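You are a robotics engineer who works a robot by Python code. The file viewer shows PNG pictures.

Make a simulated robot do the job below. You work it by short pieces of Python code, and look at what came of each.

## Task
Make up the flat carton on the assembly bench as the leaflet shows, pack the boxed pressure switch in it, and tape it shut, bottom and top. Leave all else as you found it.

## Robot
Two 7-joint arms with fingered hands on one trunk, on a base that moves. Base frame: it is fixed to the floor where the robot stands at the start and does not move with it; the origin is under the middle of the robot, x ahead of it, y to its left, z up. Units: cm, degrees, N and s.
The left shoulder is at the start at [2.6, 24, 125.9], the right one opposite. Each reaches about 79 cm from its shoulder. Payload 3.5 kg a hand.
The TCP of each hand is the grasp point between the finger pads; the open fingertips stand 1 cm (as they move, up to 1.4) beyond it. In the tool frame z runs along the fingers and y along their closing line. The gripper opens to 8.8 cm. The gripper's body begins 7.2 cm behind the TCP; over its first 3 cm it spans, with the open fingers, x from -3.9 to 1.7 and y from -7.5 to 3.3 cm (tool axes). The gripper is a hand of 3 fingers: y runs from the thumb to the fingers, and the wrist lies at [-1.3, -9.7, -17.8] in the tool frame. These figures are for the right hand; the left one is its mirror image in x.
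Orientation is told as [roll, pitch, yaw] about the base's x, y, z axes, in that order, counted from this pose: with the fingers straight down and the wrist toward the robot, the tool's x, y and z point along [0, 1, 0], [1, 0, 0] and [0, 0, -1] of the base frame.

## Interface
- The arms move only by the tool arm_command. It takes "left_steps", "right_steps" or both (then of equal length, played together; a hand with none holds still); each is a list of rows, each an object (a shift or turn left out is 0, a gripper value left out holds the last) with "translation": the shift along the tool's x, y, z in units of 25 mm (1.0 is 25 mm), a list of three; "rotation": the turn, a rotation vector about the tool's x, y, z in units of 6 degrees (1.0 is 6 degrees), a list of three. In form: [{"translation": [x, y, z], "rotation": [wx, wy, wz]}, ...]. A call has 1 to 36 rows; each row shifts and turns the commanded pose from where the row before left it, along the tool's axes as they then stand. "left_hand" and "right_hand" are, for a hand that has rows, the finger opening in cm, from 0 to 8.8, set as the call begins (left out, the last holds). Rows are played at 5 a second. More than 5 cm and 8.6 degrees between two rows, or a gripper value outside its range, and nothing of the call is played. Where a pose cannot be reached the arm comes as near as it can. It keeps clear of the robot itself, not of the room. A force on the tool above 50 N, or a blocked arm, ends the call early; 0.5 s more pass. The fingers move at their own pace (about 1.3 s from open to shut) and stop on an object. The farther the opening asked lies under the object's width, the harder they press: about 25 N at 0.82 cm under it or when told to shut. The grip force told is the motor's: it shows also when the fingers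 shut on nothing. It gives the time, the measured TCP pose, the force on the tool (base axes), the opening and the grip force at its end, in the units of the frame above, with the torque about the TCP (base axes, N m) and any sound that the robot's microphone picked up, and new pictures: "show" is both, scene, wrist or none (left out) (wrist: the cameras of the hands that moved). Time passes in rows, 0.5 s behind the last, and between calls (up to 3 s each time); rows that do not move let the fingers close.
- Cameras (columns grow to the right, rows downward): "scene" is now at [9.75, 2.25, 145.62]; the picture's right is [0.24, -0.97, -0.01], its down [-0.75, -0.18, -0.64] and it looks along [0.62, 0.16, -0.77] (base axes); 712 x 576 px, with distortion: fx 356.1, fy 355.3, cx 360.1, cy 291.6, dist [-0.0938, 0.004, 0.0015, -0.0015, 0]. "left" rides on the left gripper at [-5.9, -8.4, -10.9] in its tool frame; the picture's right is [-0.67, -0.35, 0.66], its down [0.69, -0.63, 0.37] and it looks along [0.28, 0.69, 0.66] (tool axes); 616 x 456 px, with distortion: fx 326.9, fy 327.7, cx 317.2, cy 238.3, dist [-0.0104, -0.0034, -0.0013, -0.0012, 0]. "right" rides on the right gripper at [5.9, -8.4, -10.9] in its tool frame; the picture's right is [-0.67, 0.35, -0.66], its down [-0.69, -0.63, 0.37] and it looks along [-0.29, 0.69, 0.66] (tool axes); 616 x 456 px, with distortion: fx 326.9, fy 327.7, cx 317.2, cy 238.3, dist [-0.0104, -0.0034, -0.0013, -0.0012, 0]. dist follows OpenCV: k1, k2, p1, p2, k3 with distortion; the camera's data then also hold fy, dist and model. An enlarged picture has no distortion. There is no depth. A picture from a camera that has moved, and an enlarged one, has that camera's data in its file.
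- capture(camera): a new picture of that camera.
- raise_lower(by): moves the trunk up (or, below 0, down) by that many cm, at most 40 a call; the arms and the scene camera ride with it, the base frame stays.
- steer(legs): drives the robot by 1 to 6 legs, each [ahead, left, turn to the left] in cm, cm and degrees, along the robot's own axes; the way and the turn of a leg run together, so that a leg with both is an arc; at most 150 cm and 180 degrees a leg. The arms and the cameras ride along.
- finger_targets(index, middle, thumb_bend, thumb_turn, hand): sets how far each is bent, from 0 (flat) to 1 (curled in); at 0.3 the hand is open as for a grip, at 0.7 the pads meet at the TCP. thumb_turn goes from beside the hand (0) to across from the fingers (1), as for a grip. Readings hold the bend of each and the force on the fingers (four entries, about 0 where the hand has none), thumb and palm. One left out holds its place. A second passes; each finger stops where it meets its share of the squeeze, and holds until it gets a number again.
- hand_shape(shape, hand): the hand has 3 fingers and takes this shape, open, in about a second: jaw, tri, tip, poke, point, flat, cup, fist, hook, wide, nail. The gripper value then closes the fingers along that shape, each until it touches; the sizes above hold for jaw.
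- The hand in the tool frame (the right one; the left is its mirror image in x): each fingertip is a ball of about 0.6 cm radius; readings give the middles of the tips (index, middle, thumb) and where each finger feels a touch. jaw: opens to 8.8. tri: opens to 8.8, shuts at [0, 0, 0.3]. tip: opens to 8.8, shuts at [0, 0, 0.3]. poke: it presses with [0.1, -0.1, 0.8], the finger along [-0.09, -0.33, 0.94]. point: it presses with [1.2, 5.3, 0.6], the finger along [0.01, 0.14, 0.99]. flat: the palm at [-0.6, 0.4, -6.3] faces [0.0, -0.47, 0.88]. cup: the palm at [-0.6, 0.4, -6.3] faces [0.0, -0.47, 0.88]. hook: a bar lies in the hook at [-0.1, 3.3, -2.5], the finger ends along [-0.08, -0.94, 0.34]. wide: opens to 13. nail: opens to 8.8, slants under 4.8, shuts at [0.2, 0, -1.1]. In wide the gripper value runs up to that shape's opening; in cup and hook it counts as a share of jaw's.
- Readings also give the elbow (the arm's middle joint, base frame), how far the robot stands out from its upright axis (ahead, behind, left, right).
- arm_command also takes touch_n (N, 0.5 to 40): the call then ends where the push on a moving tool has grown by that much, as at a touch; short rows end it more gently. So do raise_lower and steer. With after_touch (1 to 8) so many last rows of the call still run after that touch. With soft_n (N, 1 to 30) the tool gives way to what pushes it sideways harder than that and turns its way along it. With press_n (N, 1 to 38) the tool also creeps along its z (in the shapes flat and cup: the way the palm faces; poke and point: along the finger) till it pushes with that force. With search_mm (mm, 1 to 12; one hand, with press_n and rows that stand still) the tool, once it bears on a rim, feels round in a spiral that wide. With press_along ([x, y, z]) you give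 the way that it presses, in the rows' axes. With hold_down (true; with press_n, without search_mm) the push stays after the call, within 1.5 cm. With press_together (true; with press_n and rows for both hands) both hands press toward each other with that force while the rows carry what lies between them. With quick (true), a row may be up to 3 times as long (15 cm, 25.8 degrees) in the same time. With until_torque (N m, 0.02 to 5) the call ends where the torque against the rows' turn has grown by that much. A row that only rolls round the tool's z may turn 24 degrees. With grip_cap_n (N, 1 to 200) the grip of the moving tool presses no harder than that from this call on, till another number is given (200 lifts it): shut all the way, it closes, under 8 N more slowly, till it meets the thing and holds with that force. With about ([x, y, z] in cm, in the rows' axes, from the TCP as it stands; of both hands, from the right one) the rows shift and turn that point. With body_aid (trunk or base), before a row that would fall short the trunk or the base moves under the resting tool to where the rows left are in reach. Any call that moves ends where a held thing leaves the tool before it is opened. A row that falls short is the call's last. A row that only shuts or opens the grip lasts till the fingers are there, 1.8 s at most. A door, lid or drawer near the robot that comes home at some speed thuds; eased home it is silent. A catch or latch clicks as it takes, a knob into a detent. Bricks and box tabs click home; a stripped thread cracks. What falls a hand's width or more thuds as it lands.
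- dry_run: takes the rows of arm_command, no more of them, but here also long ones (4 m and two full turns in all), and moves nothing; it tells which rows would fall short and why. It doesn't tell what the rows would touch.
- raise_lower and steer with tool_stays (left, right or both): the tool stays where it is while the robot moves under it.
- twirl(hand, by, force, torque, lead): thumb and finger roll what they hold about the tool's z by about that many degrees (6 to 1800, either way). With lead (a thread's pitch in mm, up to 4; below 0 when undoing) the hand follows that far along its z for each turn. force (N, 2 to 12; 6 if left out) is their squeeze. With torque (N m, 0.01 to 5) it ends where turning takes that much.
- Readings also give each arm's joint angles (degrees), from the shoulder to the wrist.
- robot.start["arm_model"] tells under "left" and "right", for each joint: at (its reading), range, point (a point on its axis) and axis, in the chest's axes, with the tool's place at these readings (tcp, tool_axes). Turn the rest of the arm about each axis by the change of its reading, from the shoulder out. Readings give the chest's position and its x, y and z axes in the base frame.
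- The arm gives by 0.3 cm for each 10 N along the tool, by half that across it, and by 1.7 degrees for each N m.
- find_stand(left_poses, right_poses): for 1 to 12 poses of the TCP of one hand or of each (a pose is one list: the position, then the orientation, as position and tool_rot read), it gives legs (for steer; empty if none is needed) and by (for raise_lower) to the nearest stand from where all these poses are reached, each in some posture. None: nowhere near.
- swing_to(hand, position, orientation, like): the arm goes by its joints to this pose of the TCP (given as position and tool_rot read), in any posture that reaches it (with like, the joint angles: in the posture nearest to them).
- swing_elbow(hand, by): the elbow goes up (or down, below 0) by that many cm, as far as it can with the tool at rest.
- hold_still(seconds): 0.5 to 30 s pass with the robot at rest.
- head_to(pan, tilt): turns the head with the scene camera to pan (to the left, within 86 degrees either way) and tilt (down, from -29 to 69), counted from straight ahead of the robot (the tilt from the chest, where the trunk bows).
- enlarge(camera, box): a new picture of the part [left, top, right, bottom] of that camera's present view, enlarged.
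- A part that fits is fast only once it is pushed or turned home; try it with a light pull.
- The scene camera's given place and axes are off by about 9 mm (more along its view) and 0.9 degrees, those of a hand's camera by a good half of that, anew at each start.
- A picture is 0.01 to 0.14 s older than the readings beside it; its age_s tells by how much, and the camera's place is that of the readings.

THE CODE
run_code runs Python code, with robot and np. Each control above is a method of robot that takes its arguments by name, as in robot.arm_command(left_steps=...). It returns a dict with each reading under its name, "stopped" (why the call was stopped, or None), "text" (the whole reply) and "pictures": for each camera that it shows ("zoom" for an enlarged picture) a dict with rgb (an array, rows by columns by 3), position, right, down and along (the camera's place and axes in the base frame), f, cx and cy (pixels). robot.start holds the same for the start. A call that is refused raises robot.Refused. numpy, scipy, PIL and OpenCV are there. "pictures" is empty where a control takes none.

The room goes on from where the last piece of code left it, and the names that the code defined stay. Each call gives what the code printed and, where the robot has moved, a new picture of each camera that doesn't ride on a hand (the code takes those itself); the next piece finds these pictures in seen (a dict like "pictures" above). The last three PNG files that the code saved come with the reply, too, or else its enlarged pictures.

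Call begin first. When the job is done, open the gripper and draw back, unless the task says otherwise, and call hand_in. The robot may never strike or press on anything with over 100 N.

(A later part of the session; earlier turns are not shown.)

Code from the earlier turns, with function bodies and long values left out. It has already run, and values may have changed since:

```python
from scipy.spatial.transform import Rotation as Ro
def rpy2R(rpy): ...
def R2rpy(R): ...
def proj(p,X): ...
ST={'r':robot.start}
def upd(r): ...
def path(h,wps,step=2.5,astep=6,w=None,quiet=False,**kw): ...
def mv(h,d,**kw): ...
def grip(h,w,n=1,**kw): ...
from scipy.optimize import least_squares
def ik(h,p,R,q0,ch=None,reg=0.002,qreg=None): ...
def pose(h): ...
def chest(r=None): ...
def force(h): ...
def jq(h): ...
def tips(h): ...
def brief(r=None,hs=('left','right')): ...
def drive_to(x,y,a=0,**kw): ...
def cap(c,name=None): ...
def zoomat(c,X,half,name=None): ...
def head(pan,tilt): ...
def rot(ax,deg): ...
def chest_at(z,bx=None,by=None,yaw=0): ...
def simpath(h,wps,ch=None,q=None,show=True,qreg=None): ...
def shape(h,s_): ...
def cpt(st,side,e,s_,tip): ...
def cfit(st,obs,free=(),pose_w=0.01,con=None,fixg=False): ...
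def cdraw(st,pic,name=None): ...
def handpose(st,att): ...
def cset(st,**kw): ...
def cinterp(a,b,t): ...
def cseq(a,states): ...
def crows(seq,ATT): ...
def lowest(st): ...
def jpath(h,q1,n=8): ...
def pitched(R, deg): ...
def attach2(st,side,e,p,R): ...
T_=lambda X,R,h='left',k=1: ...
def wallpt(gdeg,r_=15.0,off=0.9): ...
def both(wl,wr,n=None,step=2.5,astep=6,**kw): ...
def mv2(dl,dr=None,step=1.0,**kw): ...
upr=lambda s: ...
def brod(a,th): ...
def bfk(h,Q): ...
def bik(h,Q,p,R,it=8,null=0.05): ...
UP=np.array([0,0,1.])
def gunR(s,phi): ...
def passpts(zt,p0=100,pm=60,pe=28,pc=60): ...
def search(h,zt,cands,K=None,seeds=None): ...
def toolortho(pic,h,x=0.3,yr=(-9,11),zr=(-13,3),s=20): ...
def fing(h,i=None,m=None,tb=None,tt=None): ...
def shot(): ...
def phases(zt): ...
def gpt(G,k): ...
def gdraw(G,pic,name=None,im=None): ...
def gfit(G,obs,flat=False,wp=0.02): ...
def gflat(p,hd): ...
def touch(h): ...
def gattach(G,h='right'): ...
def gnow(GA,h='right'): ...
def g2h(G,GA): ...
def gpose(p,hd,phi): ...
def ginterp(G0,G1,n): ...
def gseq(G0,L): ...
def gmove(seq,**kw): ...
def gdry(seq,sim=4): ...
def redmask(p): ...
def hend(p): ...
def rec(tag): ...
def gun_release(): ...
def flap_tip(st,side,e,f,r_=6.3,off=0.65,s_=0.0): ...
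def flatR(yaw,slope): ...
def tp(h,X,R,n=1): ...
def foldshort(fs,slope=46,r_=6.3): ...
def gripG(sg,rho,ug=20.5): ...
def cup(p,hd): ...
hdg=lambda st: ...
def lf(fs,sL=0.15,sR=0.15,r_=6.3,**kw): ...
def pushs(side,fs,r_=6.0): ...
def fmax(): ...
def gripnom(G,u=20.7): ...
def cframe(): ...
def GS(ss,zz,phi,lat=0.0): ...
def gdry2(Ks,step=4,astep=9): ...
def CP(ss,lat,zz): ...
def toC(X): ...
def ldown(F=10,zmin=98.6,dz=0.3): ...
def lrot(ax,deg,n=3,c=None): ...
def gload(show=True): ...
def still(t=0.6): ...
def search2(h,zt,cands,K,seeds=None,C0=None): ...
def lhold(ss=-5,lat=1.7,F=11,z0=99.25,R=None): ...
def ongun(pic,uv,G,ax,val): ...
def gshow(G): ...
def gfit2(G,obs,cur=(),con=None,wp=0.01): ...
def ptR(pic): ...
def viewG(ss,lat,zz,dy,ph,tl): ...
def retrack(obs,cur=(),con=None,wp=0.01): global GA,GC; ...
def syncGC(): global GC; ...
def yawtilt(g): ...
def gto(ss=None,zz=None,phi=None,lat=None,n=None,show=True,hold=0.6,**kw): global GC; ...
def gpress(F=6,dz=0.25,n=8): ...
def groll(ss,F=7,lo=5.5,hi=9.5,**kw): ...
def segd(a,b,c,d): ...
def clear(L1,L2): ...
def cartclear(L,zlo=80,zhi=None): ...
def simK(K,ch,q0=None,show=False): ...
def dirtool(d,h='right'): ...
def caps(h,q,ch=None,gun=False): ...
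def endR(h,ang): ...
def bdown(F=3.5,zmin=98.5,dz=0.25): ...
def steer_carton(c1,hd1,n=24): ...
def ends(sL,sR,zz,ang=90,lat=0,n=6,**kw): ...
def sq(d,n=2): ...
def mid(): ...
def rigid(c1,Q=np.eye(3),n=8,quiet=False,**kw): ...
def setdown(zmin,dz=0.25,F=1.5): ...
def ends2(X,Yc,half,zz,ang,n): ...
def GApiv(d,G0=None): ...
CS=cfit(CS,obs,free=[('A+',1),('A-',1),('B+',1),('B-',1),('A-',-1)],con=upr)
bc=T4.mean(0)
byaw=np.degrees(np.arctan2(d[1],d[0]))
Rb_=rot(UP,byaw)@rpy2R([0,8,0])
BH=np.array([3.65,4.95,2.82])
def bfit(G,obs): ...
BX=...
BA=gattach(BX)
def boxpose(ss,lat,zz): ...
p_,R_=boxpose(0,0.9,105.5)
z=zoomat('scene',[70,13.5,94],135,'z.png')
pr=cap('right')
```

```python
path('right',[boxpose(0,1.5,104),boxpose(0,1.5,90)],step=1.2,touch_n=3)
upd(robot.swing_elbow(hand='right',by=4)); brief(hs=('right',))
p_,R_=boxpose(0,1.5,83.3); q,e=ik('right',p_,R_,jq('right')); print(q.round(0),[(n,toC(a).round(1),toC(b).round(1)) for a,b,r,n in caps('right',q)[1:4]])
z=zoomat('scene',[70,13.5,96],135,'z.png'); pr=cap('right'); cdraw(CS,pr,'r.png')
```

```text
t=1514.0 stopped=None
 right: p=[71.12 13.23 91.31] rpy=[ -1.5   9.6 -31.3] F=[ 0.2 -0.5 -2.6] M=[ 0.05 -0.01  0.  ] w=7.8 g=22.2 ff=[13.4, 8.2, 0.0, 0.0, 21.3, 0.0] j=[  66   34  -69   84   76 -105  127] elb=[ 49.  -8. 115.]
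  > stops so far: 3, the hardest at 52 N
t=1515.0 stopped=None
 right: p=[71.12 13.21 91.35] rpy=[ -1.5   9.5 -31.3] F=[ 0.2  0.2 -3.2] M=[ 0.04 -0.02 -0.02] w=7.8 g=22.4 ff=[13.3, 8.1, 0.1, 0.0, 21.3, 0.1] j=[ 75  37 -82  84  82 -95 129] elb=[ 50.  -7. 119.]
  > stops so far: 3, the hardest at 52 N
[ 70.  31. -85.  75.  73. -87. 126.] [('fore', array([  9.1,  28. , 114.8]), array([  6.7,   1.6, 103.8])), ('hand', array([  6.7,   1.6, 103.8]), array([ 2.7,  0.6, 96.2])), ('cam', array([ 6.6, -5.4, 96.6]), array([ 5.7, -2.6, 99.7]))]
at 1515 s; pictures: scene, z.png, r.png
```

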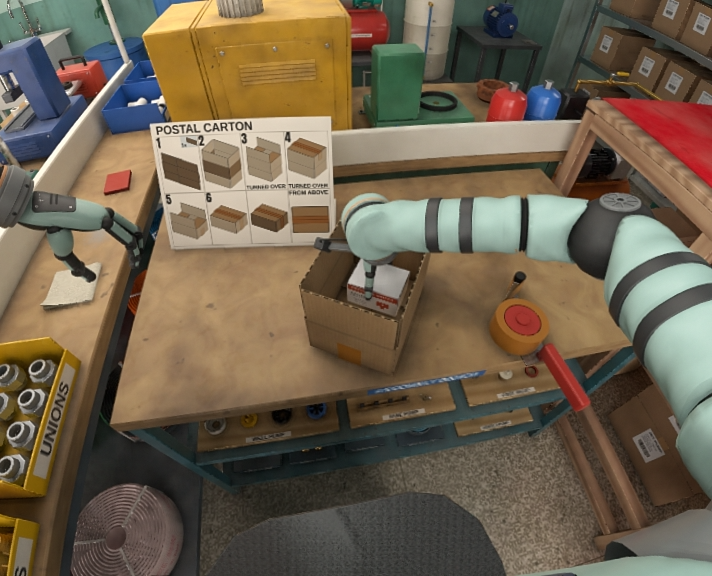

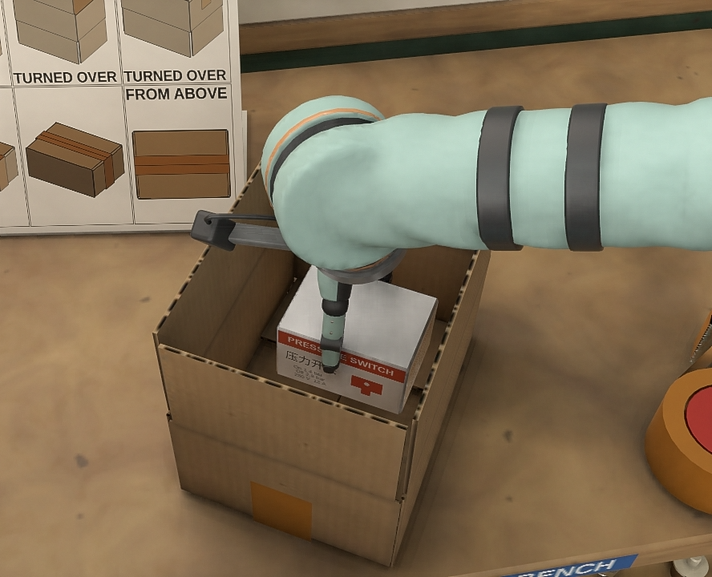

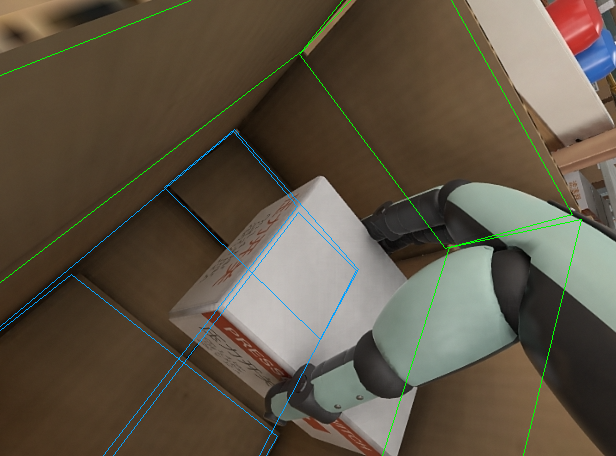

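```python
path('right',[boxpose(0,1.4,85.0)],step=0.8,touch_n=3)
for k in range(10):
    mv('right',[0,0,-0.25],quiet=True); still(0.5); f=force('right'); print(toC(gnow(BA)[0]).round(2),f)
    if f[2]>0.8 or gnow(BA)[0][2]<82.9: break
z=zoomat('scene',[70,13.5,92],125,'z.png'); pr=cap('right'); cdraw(CS,pr,'r.png')
```

```text
t=1517.5 stopped=None
 right: p=[71.05 13.29 86.35] rpy=[ -1.5   9.6 -31.3] F=[ 0.4  0.6 -3.6] M=[ 0.02 -0.   -0.04] w=7.81 g=22.1 ff=[13.4, 8.2, 0.0, 0.0, 21.5, 0.0] j=[ 71  33 -83  78  75 -90 127] elb=[ 49.  -6. 116.]
  > stops so far: 3, the hardest at 52 N
[ 0.17  1.43 84.74] [ 0.73  0.06 -2.4 ]
[ 0.03  1.36 84.43] [ 0.37 -0.18 -2.8 ]
[ 0.11  1.34 84.21] [-0.59 -0.39 -3.  ]
[ 0.13  1.28 84.03] [-0.25  0.77 -3.5 ]
[-0.01  1.34 83.87] [-0.65  0.34 -2.5 ]
[ 0.09  1.38 83.51] [-0.67  0.24  0.2 ]
[ 0.05  1.31 83.5 ] [-0.67  0.24  4.6 ]
code58:32: RuntimeWarning: invalid value encountered in cast
  cv2.polylines(im,[q.round().astype(np.int32)],True,(0,255,0) if e==1 else (0,160,255),1)
at 1525 s; pictures: scene, z.png, r.png
```

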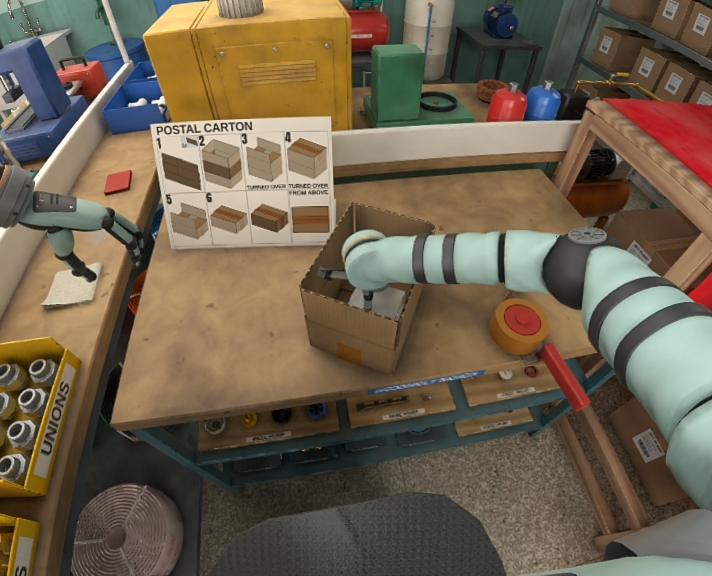

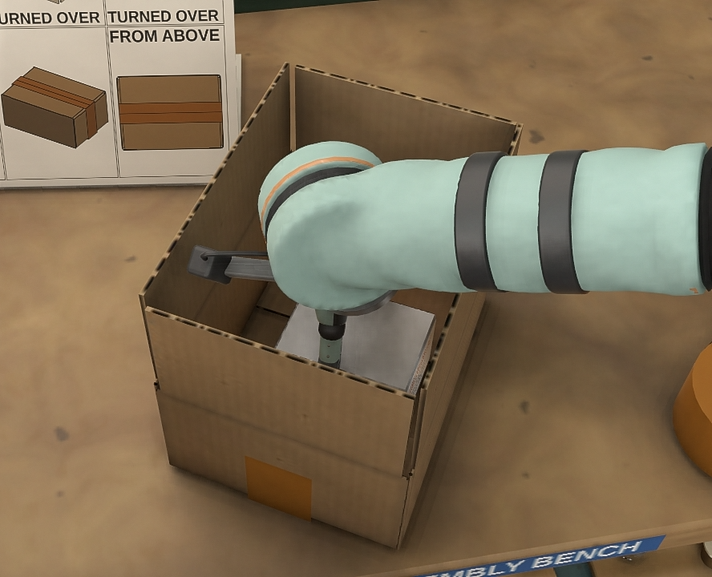

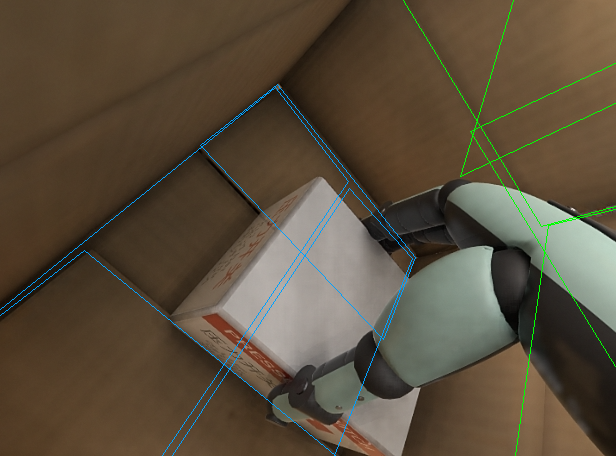

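```python
mv('right',[0,0,0.1],quiet=True)
grip('right',8.8,n=5,grip_cap_n=200)
mv('right',[0,0,4],step=0.7,touch_n=4)
pr=cap('right'); cdraw(CS,pr,'r.png')
mv('right',[0,0,15],step=1.5)
pr2=cap('right','r2.png')
```

```text
t=1527.8 stopped=None
 right: p=[71.02 13.32 84.77] rpy=[ -1.7   9.2 -31.3] F=[ 0.4 -0.3 -0.3] M=[-0.03  0.01  0.02] w=7.89 g=0.0 ff=[0.0, 0.0, 0.0, 0.0, 0.1, 0.0] j=[ 69  31 -84  76  73 -88 126] elb=[ 49.  -6. 115.]
  > stops so far: 3, the hardest at 52 N
t=1530.0 stopped=None
 right: p=[71.11 13.3  88.68] rpy=[ -1.1   9.3 -31.3] F=[0.1 0.2 1.2] M=[-0.02 -0.03  0.01] w=8.5 g=0.1 ff=[0.0, 0.1, 0.1, 0.0, 0.1, 0.1] j=[ 72  34 -82  81  77 -93 128] elb=[ 49.  -7. 117.]
  > stops so far: 3, the hardest at 52 N
t=1532.3 stopped=None
 right: p=[ 71.06  13.18 103.74] rpy=[ -1.1   9.3 -31.3] F=[-0.1  0.4  0.6] M=[0.   0.01 0.02] w=8.5 g=0.1 ff=[0.0, 0.1, 0.0, 0.0, 0.0, 0.0] j=[  86   43  -77   91   98 -108  132] elb=[ 50.  -9. 126.]
  > stops so far: 3, the hardest at 52 N
at 1532 s; pictures: scene, r.png, r2.png
```

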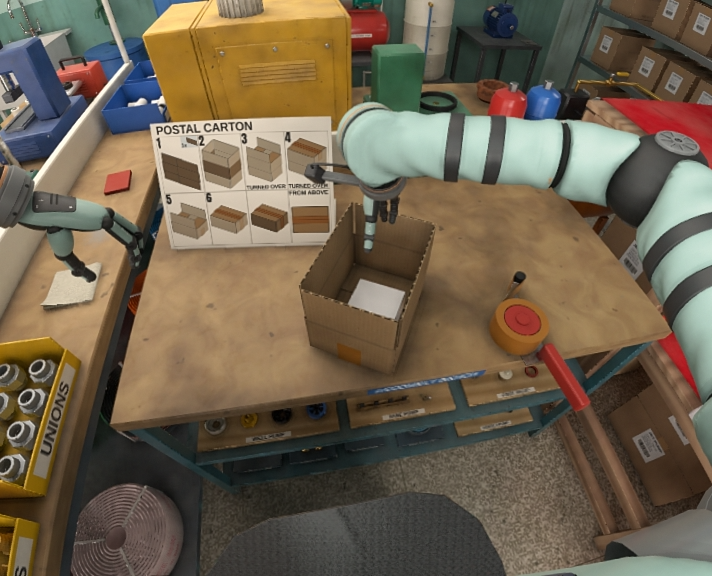

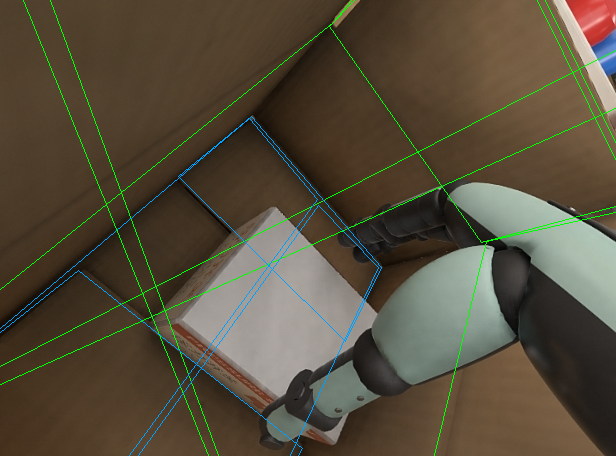

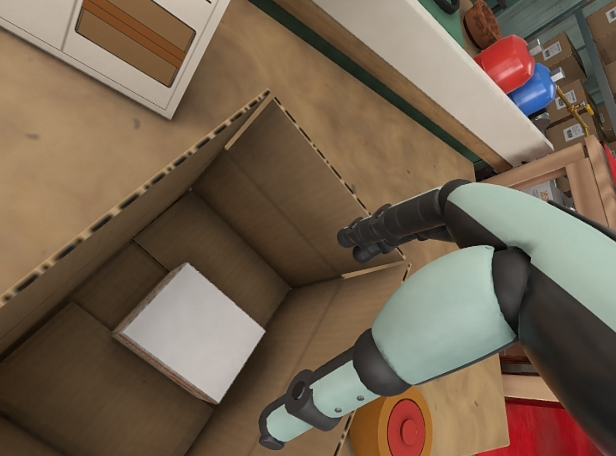

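```python
BX=bfit((CP(0,1.4,83.4),rot(UP,hdg(CS)-180)),[(pr2,(188,263),[1,1,1]),(pr2,(265,331),[1,-1,1]),(pr2,(217,403),[-1,-1,1]),(pr2,(119,333),[-1,1,1]),(pr2,(112,332),[-1,1,-1]),(pr,(275,207),[1,1,1]),(pr,(176,318),[-1,1,1]),(pr,(335,443),[-1,-1,1])])
print(toC([BX[0]+BX[1]@(BH*k) for k in([1,1,1],[1,-1,1],[-1,-1,1],[-1,1,1])]))
for sd in('A+','A-'): print([toC(cpt(cset(CS,f={(sd,1):f}),sd,1,0,1)).round(1) for f in(110,118,124)])
path('right',[([68,5,108],rpy2R([0,10,-10])),([64,-8,106],flatR(60,40))],quiet=True)
upd(robot.raise_lower(by=-6,tool_stays='both')); print(chest()[0])
shape('left','flat'); shape('right','flat'); brief()
RLs=flatR(hdg(CS)-180,60)
W=[tp('left',flap_tip(CS,'A+',1,-22,7.4)+UP*6,RLs)[:2]]+[tp('left',flap_tip(CS,'A+',1,f,r_),RLs)[:2] for f,r_ in((-22,7.4),(30,7.4),(90,6.3),(124,6.0))]
q=simpath('left',W); print([(n,toC(a).round(1),toC(b).round(1)) for a,b,r,n in caps('left',q)[1:]])
W=[tp('left',flap_tip(CS,'A-',1,-22,7.4)+UP*6,RLs)[:2]]+[tp('left',flap_tip(CS,'A-',1,f,r_),RLs)[:2] for f,r_ in((-22,7.4),(30,7.4),(90,6.3),(124,6.0))]
q=simpath('left',W); print([(n,toC(a).round(1),toC(b).round(1)) for a,b,r,n in caps('left',q)[1:]])
```

```text
[70.85 12.79 83.54] [  0.    -1.36 -31.25] [0.16 0.05 0.05 0.17 0.03 0.04 0.15 0.15]
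[[-3.56 -3.71 86.44]
 [-3.47  6.19 86.44]
 [ 3.83  6.13 86.27]
 [ 3.74 -3.77 86.27]]
[array([ 4.3,  0.2, 87.1]), array([ 4.8,  0.2, 86. ]), array([ 5.2,  0.2, 85.3])]
[array([-4.3, -0.2, 87.1]), array([-4.8, -0.2, 86. ]), array([-5.2, -0.2, 85.3])]
[ 17.46  25.18 117.85]
t=1540.1 stopped=None
 left: p=[ 62.04  49.39 111.95] rpy=[  0.1   2.1 -69.1] F=[-0.6 -0.6 -0.5] M=[ 0.    0.02 -0.01] w=0.0 g=0.0 ff=[0.0, 0.0, 0.0, 0.0, 0.1, 0.1] j=[ 65  79 -33 107 140 -93   4] elb=[ 39.  75. 120.]
 right: p=[ 63.9   -8.05 105.85] rpy=[ 0.1 11.9 60. ] F=[-0.1  0.5 -0.7] M=[ 0.02 -0.02 -0.01] w=0.0 g=0.0 ff=[0.1, 0.0, 0.0, 0.0, 0.0, 0.1] j=[ 64  86 -46 100 135 -90  -3] elb=[ 36. -25. 121.]
  > stops so far: 3, the hardest at 52 N
   [ 50.51  25.4  105.85] [  96.   36.  -64.  113.  132. -116.  105.] err 0.0 m 31 elb [ 53.  54. 123.]
   [50.51 25.4  99.85] [  84.   32.  -63.  114.  123. -119.  106.] err 0.0 m 30 elb [ 53.  54. 116.]
   [56.03 21.94 99.97] [  83.   24.  -59.   97.  120. -125.   99.] err 0.0 m 39 elb [ 53.  50. 114.]
   [58.7  20.25 93.88] [  74.   15.  -56.   87.  107. -125.   90.] err 0.0 m 38 elb [ 52.  47. 108.]
   [57.88 20.76 90.41] [  68.   14.  -55.   88.  101. -125.   88.] err 0.0 m 37 elb [ 50.  48. 105.]
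[('fore', array([ 35.7, -18.4, 105.1]), array([ 14.1,  -0.3, 110.6])), ('hand', array([ 14.1,  -0.3, 110.6]), array([ 13.3,   1. , 102.1])), ('cam', array([ 16.6,   6.9, 104.1]), array([ 14.7,   4. , 106.5])), ('palm', array([ 13.9,   1. , 100.2]), array([12.1,  1. , 95.5])), ('fingers', array([12.1,  1. , 95.5]), array([ 6.9,  0.1, 87.1]))]
   [ 77.2    9.34 105.83] [111.  -7. -75.  11. 126. -98.  40.] err 7.32 m 9 elb [ 48.  31. 123.]
   [77.2   9.34 99.83] [107.  -9. -83.  11. 128. -91.  38.] err 7.14 m 9 elb [ 48.  31. 120.]
   [71.69 12.8  99.95] [107.  -9. -82.  11. 132. -99.  41.] err 4.39 m 9 elb [ 48.  31. 120.]
   [69.   14.48 93.87] [ 96.  -2. -72.  31. 113. -97.  50.] err 0.43 m 21 elb [ 51.  35. 116.]
   [69.81 13.97 90.41] [ 95. -12. -70.  11. 109. -92.  38.] err 0.44 m 9 elb [ 48.  31. 115.]
[('fore', array([ 29.2,  -2.8, 114.9]), array([  0.9,  -0.6, 110.7])), ('hand', array([  0.9,  -0.6, 110.7]), array([  0. ,   0.7, 102.2])), ('cam', array([  3.4,   6.6, 104.1]), array([  1.4,   3.7, 106.6])), ('palm', array([  0.6,   0.7, 100.2]), array([-1.2,  0.7, 95.6])), ('fingers', array([-1.2,  0.7, 95.6]), array([-6.5, -0.2, 87.3]))]
at 1540 s; pictures: scene
```

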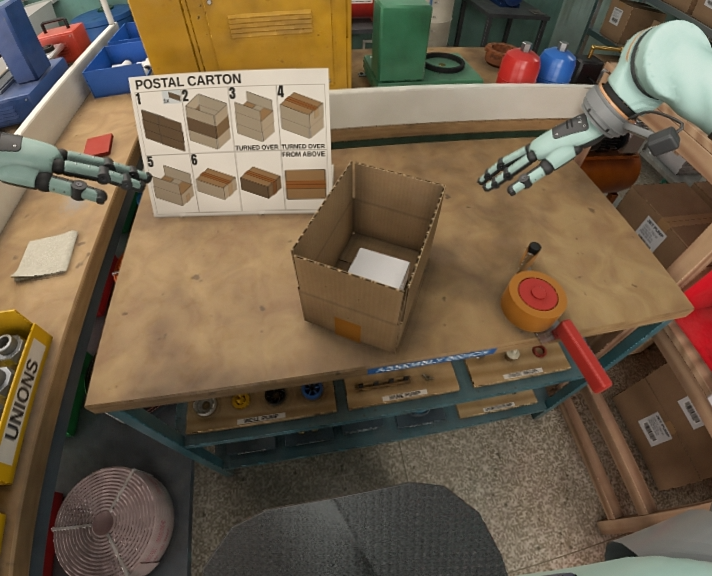

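```python
def RLs_(sl): return flatR(hdg(CS)-180,sl)
SEQ=((-22,7.4,50),(30,7.4,52),(90,6.3,58),(124,6.0,60))
for bx,by,cz in((19,8,116),(20,2,114)):
    ch=chest_at(cz,bx,by,0); print(bx,by,cz)
    for sd in('A+','A-'):
        W=[tp('left',flap_tip(CS,sd,1,-22,7.4)+UP*5,RLs_(50))[:2]]+[tp('left',flap_tip(CS,sd,1,f,r_),RLs_(sl))[:2] for f,r_,sl in SEQ]
        q,e=ik('left',*W[0],jq('left'),ch); q=simpath('left',W,ch,q)
    RL=flatR(-95,46); RRr=flatR(60,46)
    for h,sd,R_ in(('left','B-',RL),('right','B+',RRr)):
        W=[tp(h,flap_tip(CS,sd,1,f,6.3,s_=0.15),R_)[:2] for f in(-20,45,92)]
        q,e=ik(h,*W[0],jq(h),ch); q=simpath(h,W,ch,q)
```

```text
19 8 116
   [ 50.14  25.62 103.34] [  76.   77.  -48.  143.  126. -105.   87.] err 0.0 m 1 elb [ 43.  56. 120.]
   [50.14 25.62 98.34] [  53.   63.  -32.  144.  122. -125.   96.] err 0.02 m 0 elb [ 44.  55. 109.]
   [55.71 22.13 98.76] [  63.   54.  -40.  130.  122. -128.   94.] err 0.0 m 14 elb [ 48.  50. 109.]
   [58.61 20.31 93.58] [  61.   45.  -45.  117.  116. -130.   89.] err 0.0 m 27 elb [ 50.  47. 106.]
   [57.88 20.76 90.41] [  56.   44.  -46.  116.  112. -129.   87.] err 0.0 m 28 elb [ 48.  47. 103.]
   [ 76.82   9.56 103.32] [  94.   27.  -58.   62.  111. -107.   56.] err 0.0 m 50 elb [ 56.  32. 118.]
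   [76.82  9.56 98.32] [  87.   24.  -53.   63.  102. -106.   55.] err 0.0 m 47 elb [ 56.  32. 113.]
   [71.37 12.99 98.75] [  79.   32.  -49.   84.  108. -118.   69.] err 0.0 m 46 elb [ 55.  38. 111.]
   [68.91 14.54 93.58] [  72.   30.  -48.   86.  107. -123.   72.] err 0.0 m 41 elb [ 54.  38. 107.]
   [69.81 13.97 90.41] [  69.   25.  -46.   79.  102. -123.   67.] err 0.0 m 41 elb [ 53.  36. 105.]
   [75.88 33.4  97.13] [  71.   50.  -42.   68.  129. -117.  -26.] err 0.0 m 35 elb [ 51.  47. 112.]
   [72.43 27.59 96.35] [  67.   46.  -38.   82.  125. -118.  -13.] err 0.0 m 39 elb [ 51.  47. 109.]
   [71.24 25.59 91.87] [  60.   41.  -35.   84.  117. -117.  -12.] err 0.0 m 47 elb [ 50.  45. 105.]
   [58.6  -2.26 97.22] [ 73.  55. -56. 122. 109. -97.  50.] err 0.0 m 22 elb [ 50. -33. 113.]
   [62.05  3.56 96.43] [  73.   40.  -53.  110.  106. -105.   51.] err 0.0 m 34 elb [ 53. -27. 109.]
   [63.23  5.55 91.95] [  66.   32.  -50.  103.   98. -108.   48.] err 0.0 m 41 elb [ 52. -24. 104.]
20 2 114
   [ 50.14  25.62 103.34] [  55.   89.  -21.  144.  136. -107.   75.] err 0.0 m 0 elb [ 38.  54. 118.]
   [50.14 25.62 98.34] [  37.   58.   -3.  144.  150. -156.  106.] err 0.76 m 0 elb [ 41.  49. 101.]
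   [55.71 22.13 98.76] [  51.   55.  -19.  134.  140. -149.  101.] err 0.0 m 10 elb [ 46.  47. 104.]
   [58.61 20.31 93.58] [  52.   49.  -30.  123.  128. -145.   94.] err 0.0 m 19 elb [ 48.  44. 101.]
   [57.88 20.76 90.41] [  47.   48.  -31.  123.  123. -143.   90.] err 0.0 m 21 elb [ 46.  44. 100.]
   [ 76.82   9.56 103.32] [  93.   39.  -57.   74.  117. -110.   59.] err 0.0 m 47 elb [ 57.  33. 116.]
   [76.82  9.56 98.32] [  85.   36.  -52.   76.  108. -110.   58.] err 0.0 m 54 elb [ 57.  33. 112.]
   [71.37 12.99 98.75] [  79.   44.  -48.   93.  115. -119.   69.] err 0.0 m 45 elb [ 55.  38. 111.]
   [68.91 14.54 93.58] [  71.   42.  -47.   96.  114. -124.   72.] err 0.0 m 40 elb [ 54.  38. 107.]
   [69.81 13.97 90.41] [  68.   37.  -46.   90.  110. -125.   69.] err 0.0 m 39 elb [ 54.  36. 104.]
   [75.88 33.4  97.13] [  70.   58.  -39.   70.  135. -122.  -28.] err 0.0 m 29 elb [ 51.  45. 111.]
   [72.43 27.59 96.35] [  65.   56.  -35.   85.  132. -121.  -15.] err 0.0 m 32 elb [ 50.  45. 108.]
   [71.24 25.59 91.87] [  58.   51.  -31.   89.  124. -120.  -14.] err 0.0 m 40 elb [ 49.  44. 104.]
   [58.6  -2.26 97.22] [ 83.  47. -60. 121. 111. -99.  60.] err 0.0 m 23 elb [ 55. -34. 113.]
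   [62.05  3.56 96.43] [  81.   32.  -56.  106.  107. -107.   59.] err 0.0 m 38 elb [ 57. -28. 109.]
   [63.23  5.55 91.95] [  73.   24.  -53.  100.   98. -110.   56.] err 0.0 m 44 elb [ 56. -25. 104.]
at 1540 s; pictures: none, as the robot has not moved
```

```python
def pushs2(side,L,hold=0.6):
    path('left',[tp('left',flap_tip(CS,side,1,f,r_),RLs_(sl)) for f,r_,sl in L],quiet=True); still(hold); c,s_,b_,hd_=cframe()
    print(L[-1],toC(tips('left')[1]).round(1),(np.array([s_,b_,UP])@force('left')).round(1),ST['r']['left_finger forces'],jq('left').round(0))
def fseq(f0,f1,step=5): 
    fs=np.linspace(f0,f1,int(np.ceil(abs(f1-f0)/step))+1)[1:]
    return [(f,np.interp(f,[40,90,124],[7.3,6.4,6.1]),np.interp(f,[-22,30,90,124],[50,52,58,60])) for f in fs]
path('left',[tp('left',flap_tip(CS,'A+',1,-16,7.3)+UP*6,RLs_(50))[:2],tp('left',flap_tip(CS,'A+',1,-16,7.3),RLs_(50))[:2]],step=2)
pushs2('A+',fseq(-16,20)); pushs2('A+',fseq(20,45))
z=zoomat('scene',[68,15,92],135); cdraw(cset(CS,f={('A+',1):45}),z,'z.png')
```

```text
t=1544.2 stopped=None
 left: p=[50.65 25.28 98.5 ] rpy=[  0.   22.1 -31.1] F=[-0.5 -0.1  0.3] M=[-0.01 -0.02 -0.01] w=0.0 g=0.2 ff=[0.0, 0.0, 0.1, 0.0, 0.0, 0.0] j=[ 94  39 -77 122 106 -96 103] elb=[ 53.  56. 121.]
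  > stops so far: 3, the hardest at 52 N
(np.float64(20.0), np.float64(7.3), np.float64(51.61538461538461)) [10.3 -0.1 97. ] [ 2.2 -0.5  0.8] [0.0, 2.0, 0.0, 0.1, 0.0, 0.0] [ 94.  34. -76. 110. 109. -97.  95.]
(np.float64(45.0), np.float64(7.21), np.float64(53.5)) [ 7.5  0.  95.4] [ 0.9 -0.1  0.7] [0.0, 1.1, 0.0, 0.1, 0.0, 0.0] [ 93.  30. -76. 100. 110. -97.  89.]
at 1549 s; pictures: scene, z.png
```

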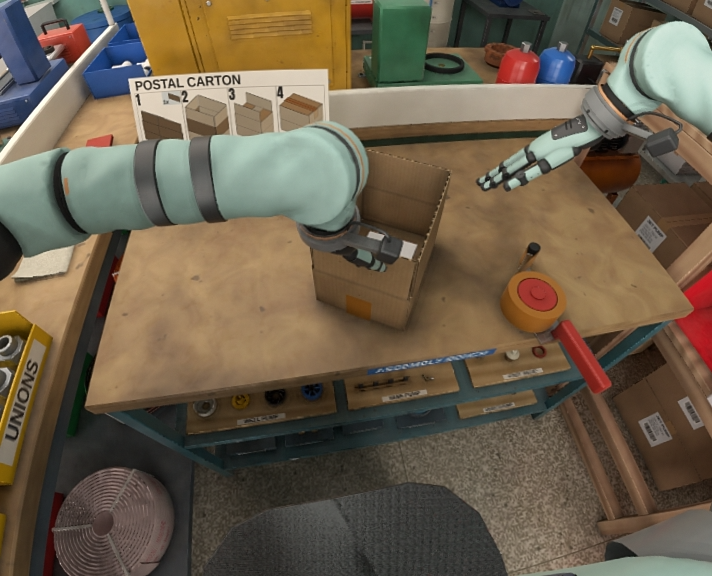

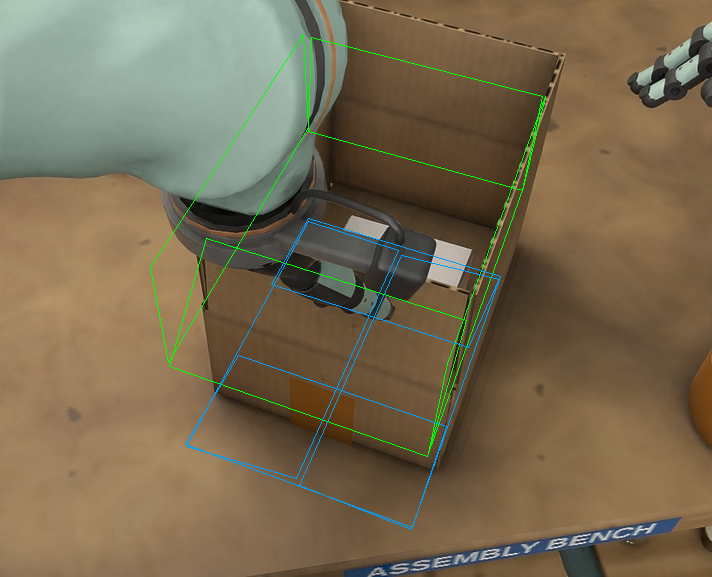

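```python
path('left',[tp('left',flap_tip(CS,'A+',1,-16,7.3),RLs_(50))[:2],tp('left',flap_tip(CS,'A+',1,-16,7.3)+[0,14,7],RLs_(45))[:2]],step=2,quiet=True)
shape('right','jaw'); grip('right',4.0,n=2)
z=zoomat('scene',[73,13,92],125,'z.png')
```

```text
t=1554.2 stopped=None
 right: p=[ 64.04  -7.99 105.82] rpy=[ 0.1 11.9 60. ] F=[-0.1  0.2  0.3] M=[ 0.03 -0.06  0.02] w=3.94 g=0.1 ff=[0.0, 0.0, 0.0, 0.0, 0.0, 0.0] j=[ 64  86 -46 100 135 -90  -3] elb=[ 36. -26. 121.]
  > stops so far: 3, the hardest at 52 N
at 1554 s; pictures: scene, z.png
```

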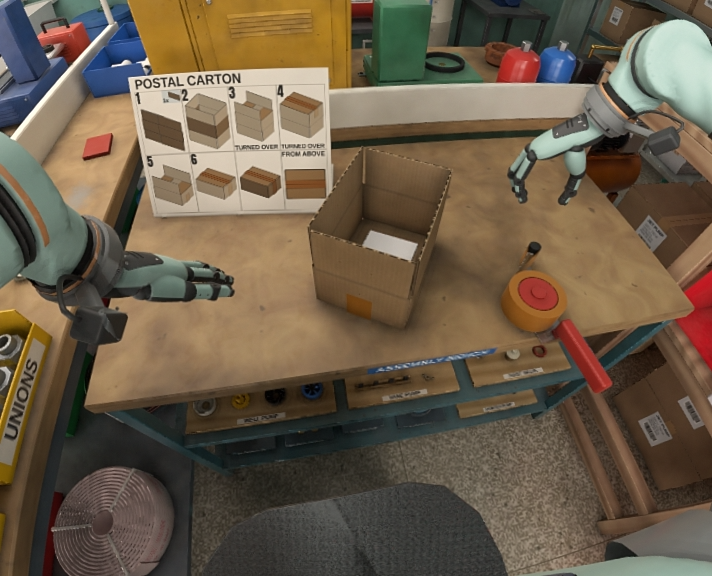

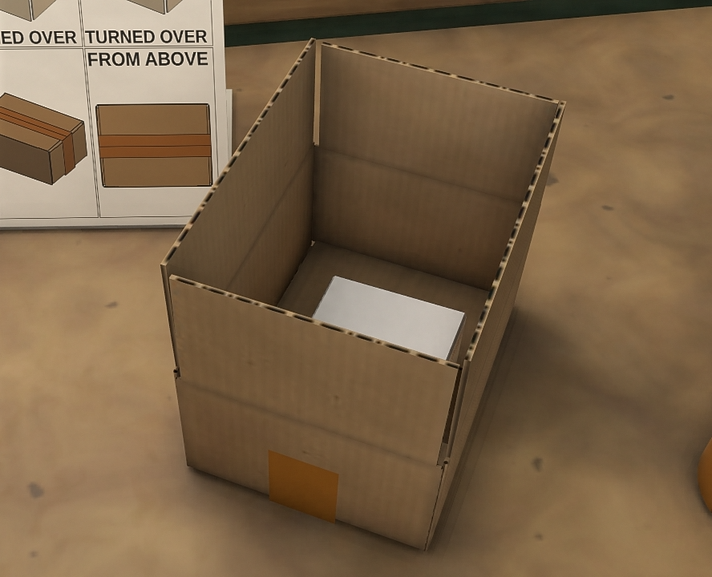

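```python
obs=[(z,(162,266),('B-',1,1,1)),(z,(314,39),('B-',1,-1,1)),(z,(467,360),('B+',1,1,1)),(z,(564,102),('B+',1,-1,1)),(z,(171,277),('A+',1,-1,1)),(z,(460,366),('A+',1,1,1)),(z,(321,43),('A-',1,-1,1)),(z,(559,103),('A-',1,1,1)),
(z,(444,464),('B+',1,1,0)),(z,(176,374),('B-',1,1,0)),(z,(427,549),('B+',-1,1,0)),(z,(188,466),('B-',-1,1,0))]
CS=cfit(cset(CS,p=CS['p']+[4,-2,0]),obs,free=[('A+',1),('A-',1),('B+',1),('B-',1)],con=upr); print(hdg(CS))
pin=cpt(CS,'B+',1,-0.2,1)-UP*2.8; Rp=rpy2R([0,0,hdg(CS)-90]); print(pin)
path('right',[(pin+UP*7,Rp)],quiet=True); path('right',[(pin,Rp)],step=1.2,touch_n=3)
grip('right',0.0,n=6,grip_cap_n=22)
c0=np.r_[CS['p'][:2],0]; c1=np.array([71.0,13.8,0]); dh=150-hdg(CS); p0,Rr0=pose('right'); q=rot(UP,dh)
path('right',[(c1+q@(p0-c0),q@Rr0,10)]); 
CS=cset(CS,p=np.r_[c1[:2],85.2],R=q@CS['R'])
z=zoomat('scene',[70,13.5,92],125,'z.png'); cdraw(CS,z,'z2.png')
```

```text
p [75.77 11.08 85.25] axes [[-0.858, 0.513, -0.0], [-0.513, -0.858, 0.0], [0.0, 0.0, 1.0]] skew 1.4 {('A+', 1): np.float64(1.8), ('A-', 1): np.float64(0.8), ('B+', 1): np.float64(0.5), ('B-', 1): np.float64(-1.3)} res [0.07 0.06 0.08 0.05 0.11 0.13 0.04 0.09 0.13 0.1  0.21 0.1 ]
149.11044526938957
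[73.24  2.66 95.95]
t=1559.0 stopped=None
 right: p=[73.3   2.62 95.96] rpy=[ 0.4  0.  59.2] F=[ 0.2  0.7 -0.2] M=[-0.   -0.02  0.02] w=3.96 g=0.0 ff=[0.0, 0.1, 0.0, 0.1, 0.0, 0.0] j=[ 60  61 -46  86 115 -72 -10] elb=[ 44. -20. 112.]
  > stops so far: 3, the hardest at 52 N
t=1561.8 stopped=None
 right: p=[73.29  2.54 95.85] rpy=[ 0.4 -0.1 59.2] F=[ 0.4 -0.4  0.1] M=[-0.03 -0.05 -0.01] w=0.02 g=22.2 ff=[12.5, 10.5, 0.0, 0.0, 22.2, 0.0] j=[ 60  61 -46  86 115 -72 -10] elb=[ 44. -20. 112.]
  > stops so far: 3, the hardest at 52 N
t=1564.3 stopped=None
 right: p=[68.63  5.19 95.83] rpy=[ 0.2 -0.3 60.1] F=[ 1.8 -0.4  2.9] M=[ 0.04  0.01 -0.04] w=0.02 g=21.6 ff=[14.6, 7.1, 0.1, 0.0, 21.5, 0.0] j=[ 57  65 -47 100 110 -68  -1] elb=[ 42. -22. 113.]
  > stops so far: 3, the hardest at 52 N
at 1564 s; pictures: scene, z.png, z2.png
```

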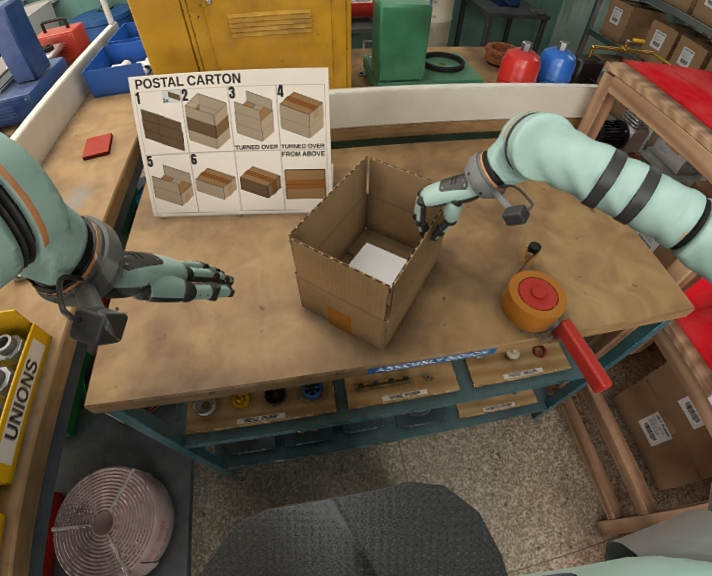

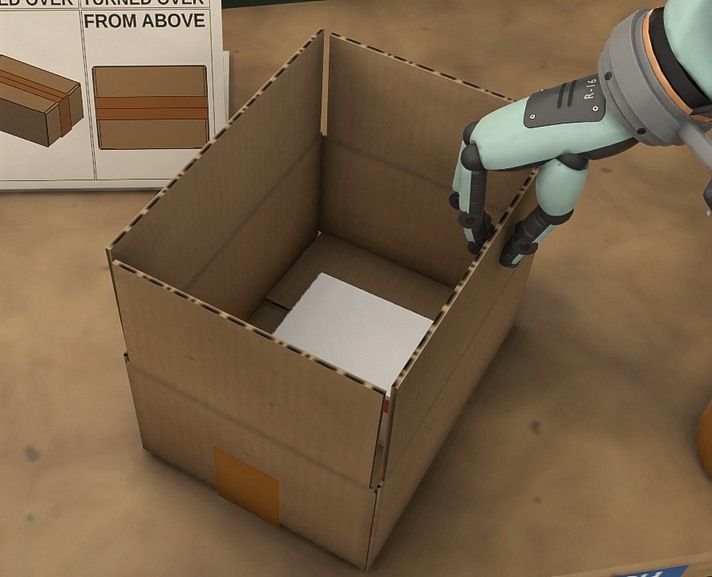

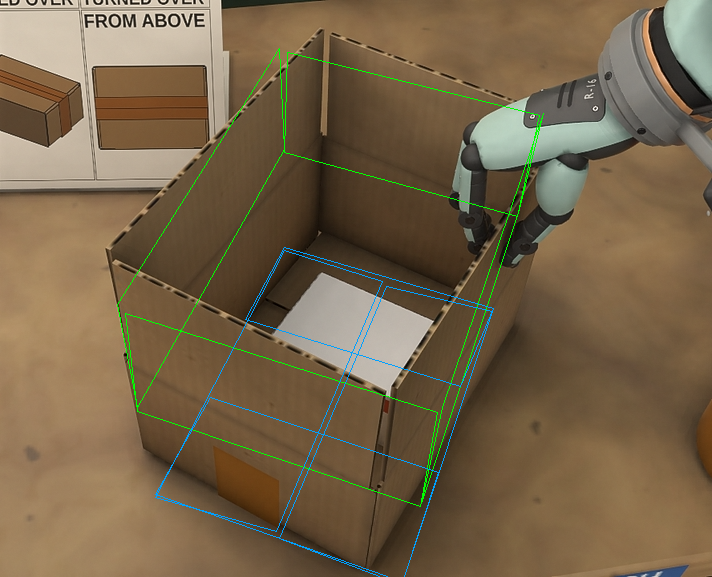

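```python
obs=[(z,(108,250),('B-',1,1,1)),(z,(323,30),('B-',1,-1,1)),(z,(394,387),('B+',1,1,1)),(z,(114,262),('A+',1,-1,1)),(z,(385,392),('A+',1,1,1)),(z,(330,34),('A-',1,-1,1)),
(z,(379,485),('B+',1,1,0)),(z,(126,356),('B-',1,1,0)),(z,(366,570),('B+',-1,1,0)),(z,(144,449),('B-',-1,1,0)),(z,(325,136),('B-',1,-1,0))]
CS=cfit(CS,obs,free=[('A+',1),('A-',1),('B+',1),('B-',1)],con=upr); print(hdg(CS), toC(pose('right')[0]))
for k in range(6):
    if force('right')[2]>9: break
    mv('right',[0,0,-0.15],quiet=True); still(0.5); print(force('right'),pose('right')[0])
```

```text
p [72.46 13.23 85.15] axes [[-0.764, 0.645, 0.001], [-0.645, -0.764, 0.001], [0.002, -0.0, 1.0]] skew 1.0 {('A+', 1): np.float64(1.3), ('A-', 1): np.float64(0.5), ('B+', 1): np.float64(0.6), ('B-', 1): np.float64(-1.5)} res [0.08 0.06 0.03 0.06 0.17 0.13 0.08 0.03 0.13 0.09 0.27]
139.8088061336997 [-2.26  8.61 95.83]
[ 0.35 -0.79  3.4 ] [68.63  5.18 95.8 ]
[-0.3  -1.47  6.7 ] [68.6   5.2  95.79]
[-1.1   0.12  8.9 ] [68.46  5.19 95.82]
[ 1.62 -2.57 10.6 ] [68.72  5.22 95.75]
at 1568 s; pictures: scene
```

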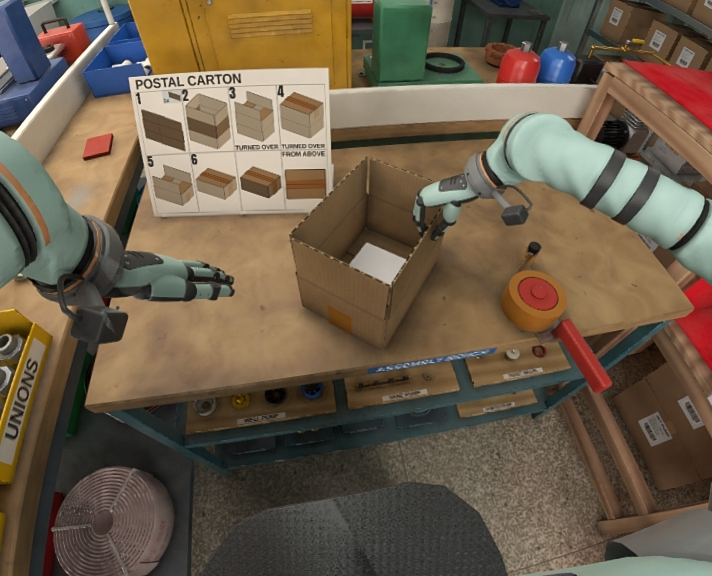

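```python
def pushs2(side,L,hold=0.6,s_=0.15):
    path('left',[tp('left',flap_tip(CS,side,1,f,r_,s_=s_),RLs_(sl)) for f,r_,sl in L],quiet=True); still(hold); c,a_,b_,hd_=cframe(); T=np.array([a_,b_,UP])
    print(np.round(L[-1],1),toC(tips('left')[1]).round(1),'L',(T@force('left')).round(1),'R',(T@force('right')).round(1),ST['r']['left_finger forces'],jq('left').round(0),clear(caps('left',jq('left')),caps('right',jq('right'))))
path('left',[tp('left',flap_tip(CS,'A+',1,-14,7.3,s_=0.15)+UP*5,RLs_(50))[:2],tp('left',flap_tip(CS,'A+',1,-14,7.3,s_=0.15),RLs_(50))[:2]],step=2,quiet=True)
pushs2('A+',fseq(-14,20)); pushs2('A+',fseq(20,45))
z=zoomat('scene',[68,15,92],135); cdraw(cset(CS,f={('A+',1):45}),z,'z.png')
```

```text
[20.   7.3 51.6] [10.7  1.3 96.9] L [ 4.  -0.8 -0.6] R [ 0.5  0.6 10.5] [0.1, 3.6, 0.0, 0.1, 0.0, 0.0] [ 92.  35. -73. 108. 109. -96.  80.] (np.float64(7.8), 'fingers', 'fingers')
[45.   7.2 53.5] [ 7.1  1.4 95.6] L [1.6 0.3 2.4] R [ 0.6 -0.   9.7] [0.0, 2.4, 0.0, 0.0, 0.1, 0.0] [ 92.  30. -74.  98. 110. -96.  75.] (np.float64(5.0), 'fingers', 'fingers')
at 1575 s; pictures: scene, z.png
```

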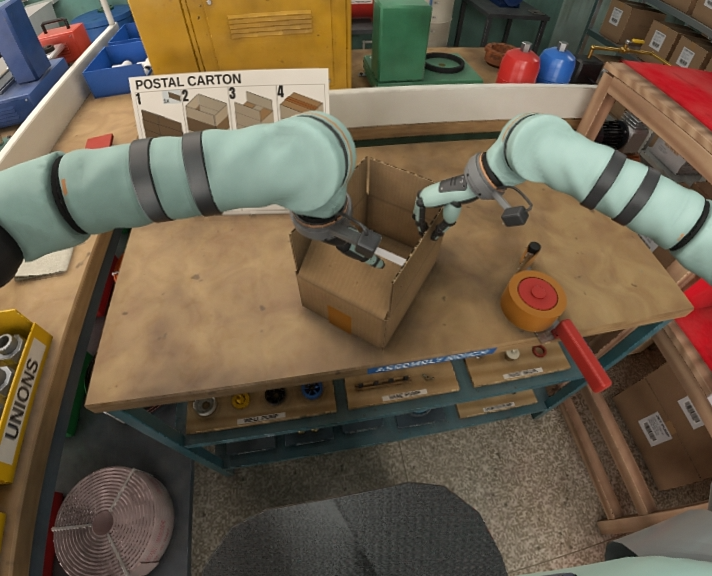

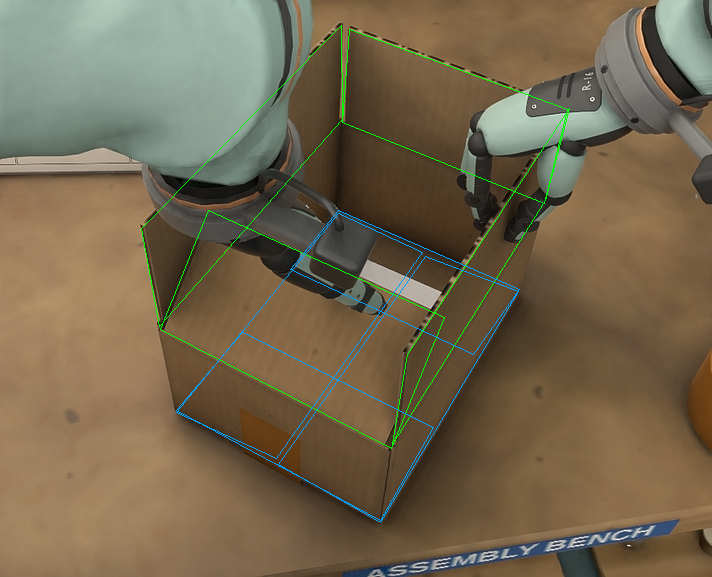

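```python
pushs2('A+',fseq(45,90),s_=0.1); pushs2('A+',fseq(90,112),s_=0.05); pushs2('A+',fseq(112,124,3),s_=0.05,hold=1.0)
pl=cap('left'); cdraw(cset(CS,f={('A+',1):124}),pl,'l.png')
pushs2('A+',fseq(124,70,9),s_=0.05)
path('left',[tp('left',CP(14,-3,105),RLs_(55))[:2],tp('left',CP(14,-14,106),RLs_(50))[:2]],quiet=True)
z=zoomat('scene',[70,13.5,92],125,'z.png'); cdraw(cset(CS,f={('A+',1):95}),z,'z2.png')
```

```text
[90.   6.4 58. ] [ 6.   0.8 90.6] L [-0.8 -0.3  2.2] R [ 2.4  0.2 10.6] [0.0, 3.1, 0.1, 0.0, 0.0, 0.0] [ 89.  24. -76.  87. 109. -96.  70.] (np.float64(5.8), 'fingers', 'fingers')
[112.    6.2  59.3] [ 6.4  0.3 87.9] L [-0.3  2.1  2.8] R [0.4 0.  9.7] [0.1, 2.5, 0.1, 0.0, 0.0, 0.0] [ 87.  23. -77.  84. 108. -95.  67.] (np.float64(7.4), 'fingers', 'fingers')
[124.    6.1  60. ] [ 7.   0.5 87. ] L [-2.4 -0.5  2.7] R [ 1.1  0.4 10.6] [0.0, 3.5, 0.0, 0.0, 0.1, 0.0] [ 86.  23. -78.  85. 108. -95.  68.] (np.float64(8.2), 'palm', 'fingers')
[70.   6.8 56. ] [ 6.1  0.3 92.5] L [-0.1 -0.   1.3] R [1.1 0.7 9.3] [0.1, 0.0, 0.1, 0.0, 0.0, 0.0] [ 90.  26. -74.  89. 111. -98.  70.] (np.float64(4.7), 'fingers', 'fingers')
at 1587 s; pictures: scene, l.png, z.png, z2.png
```

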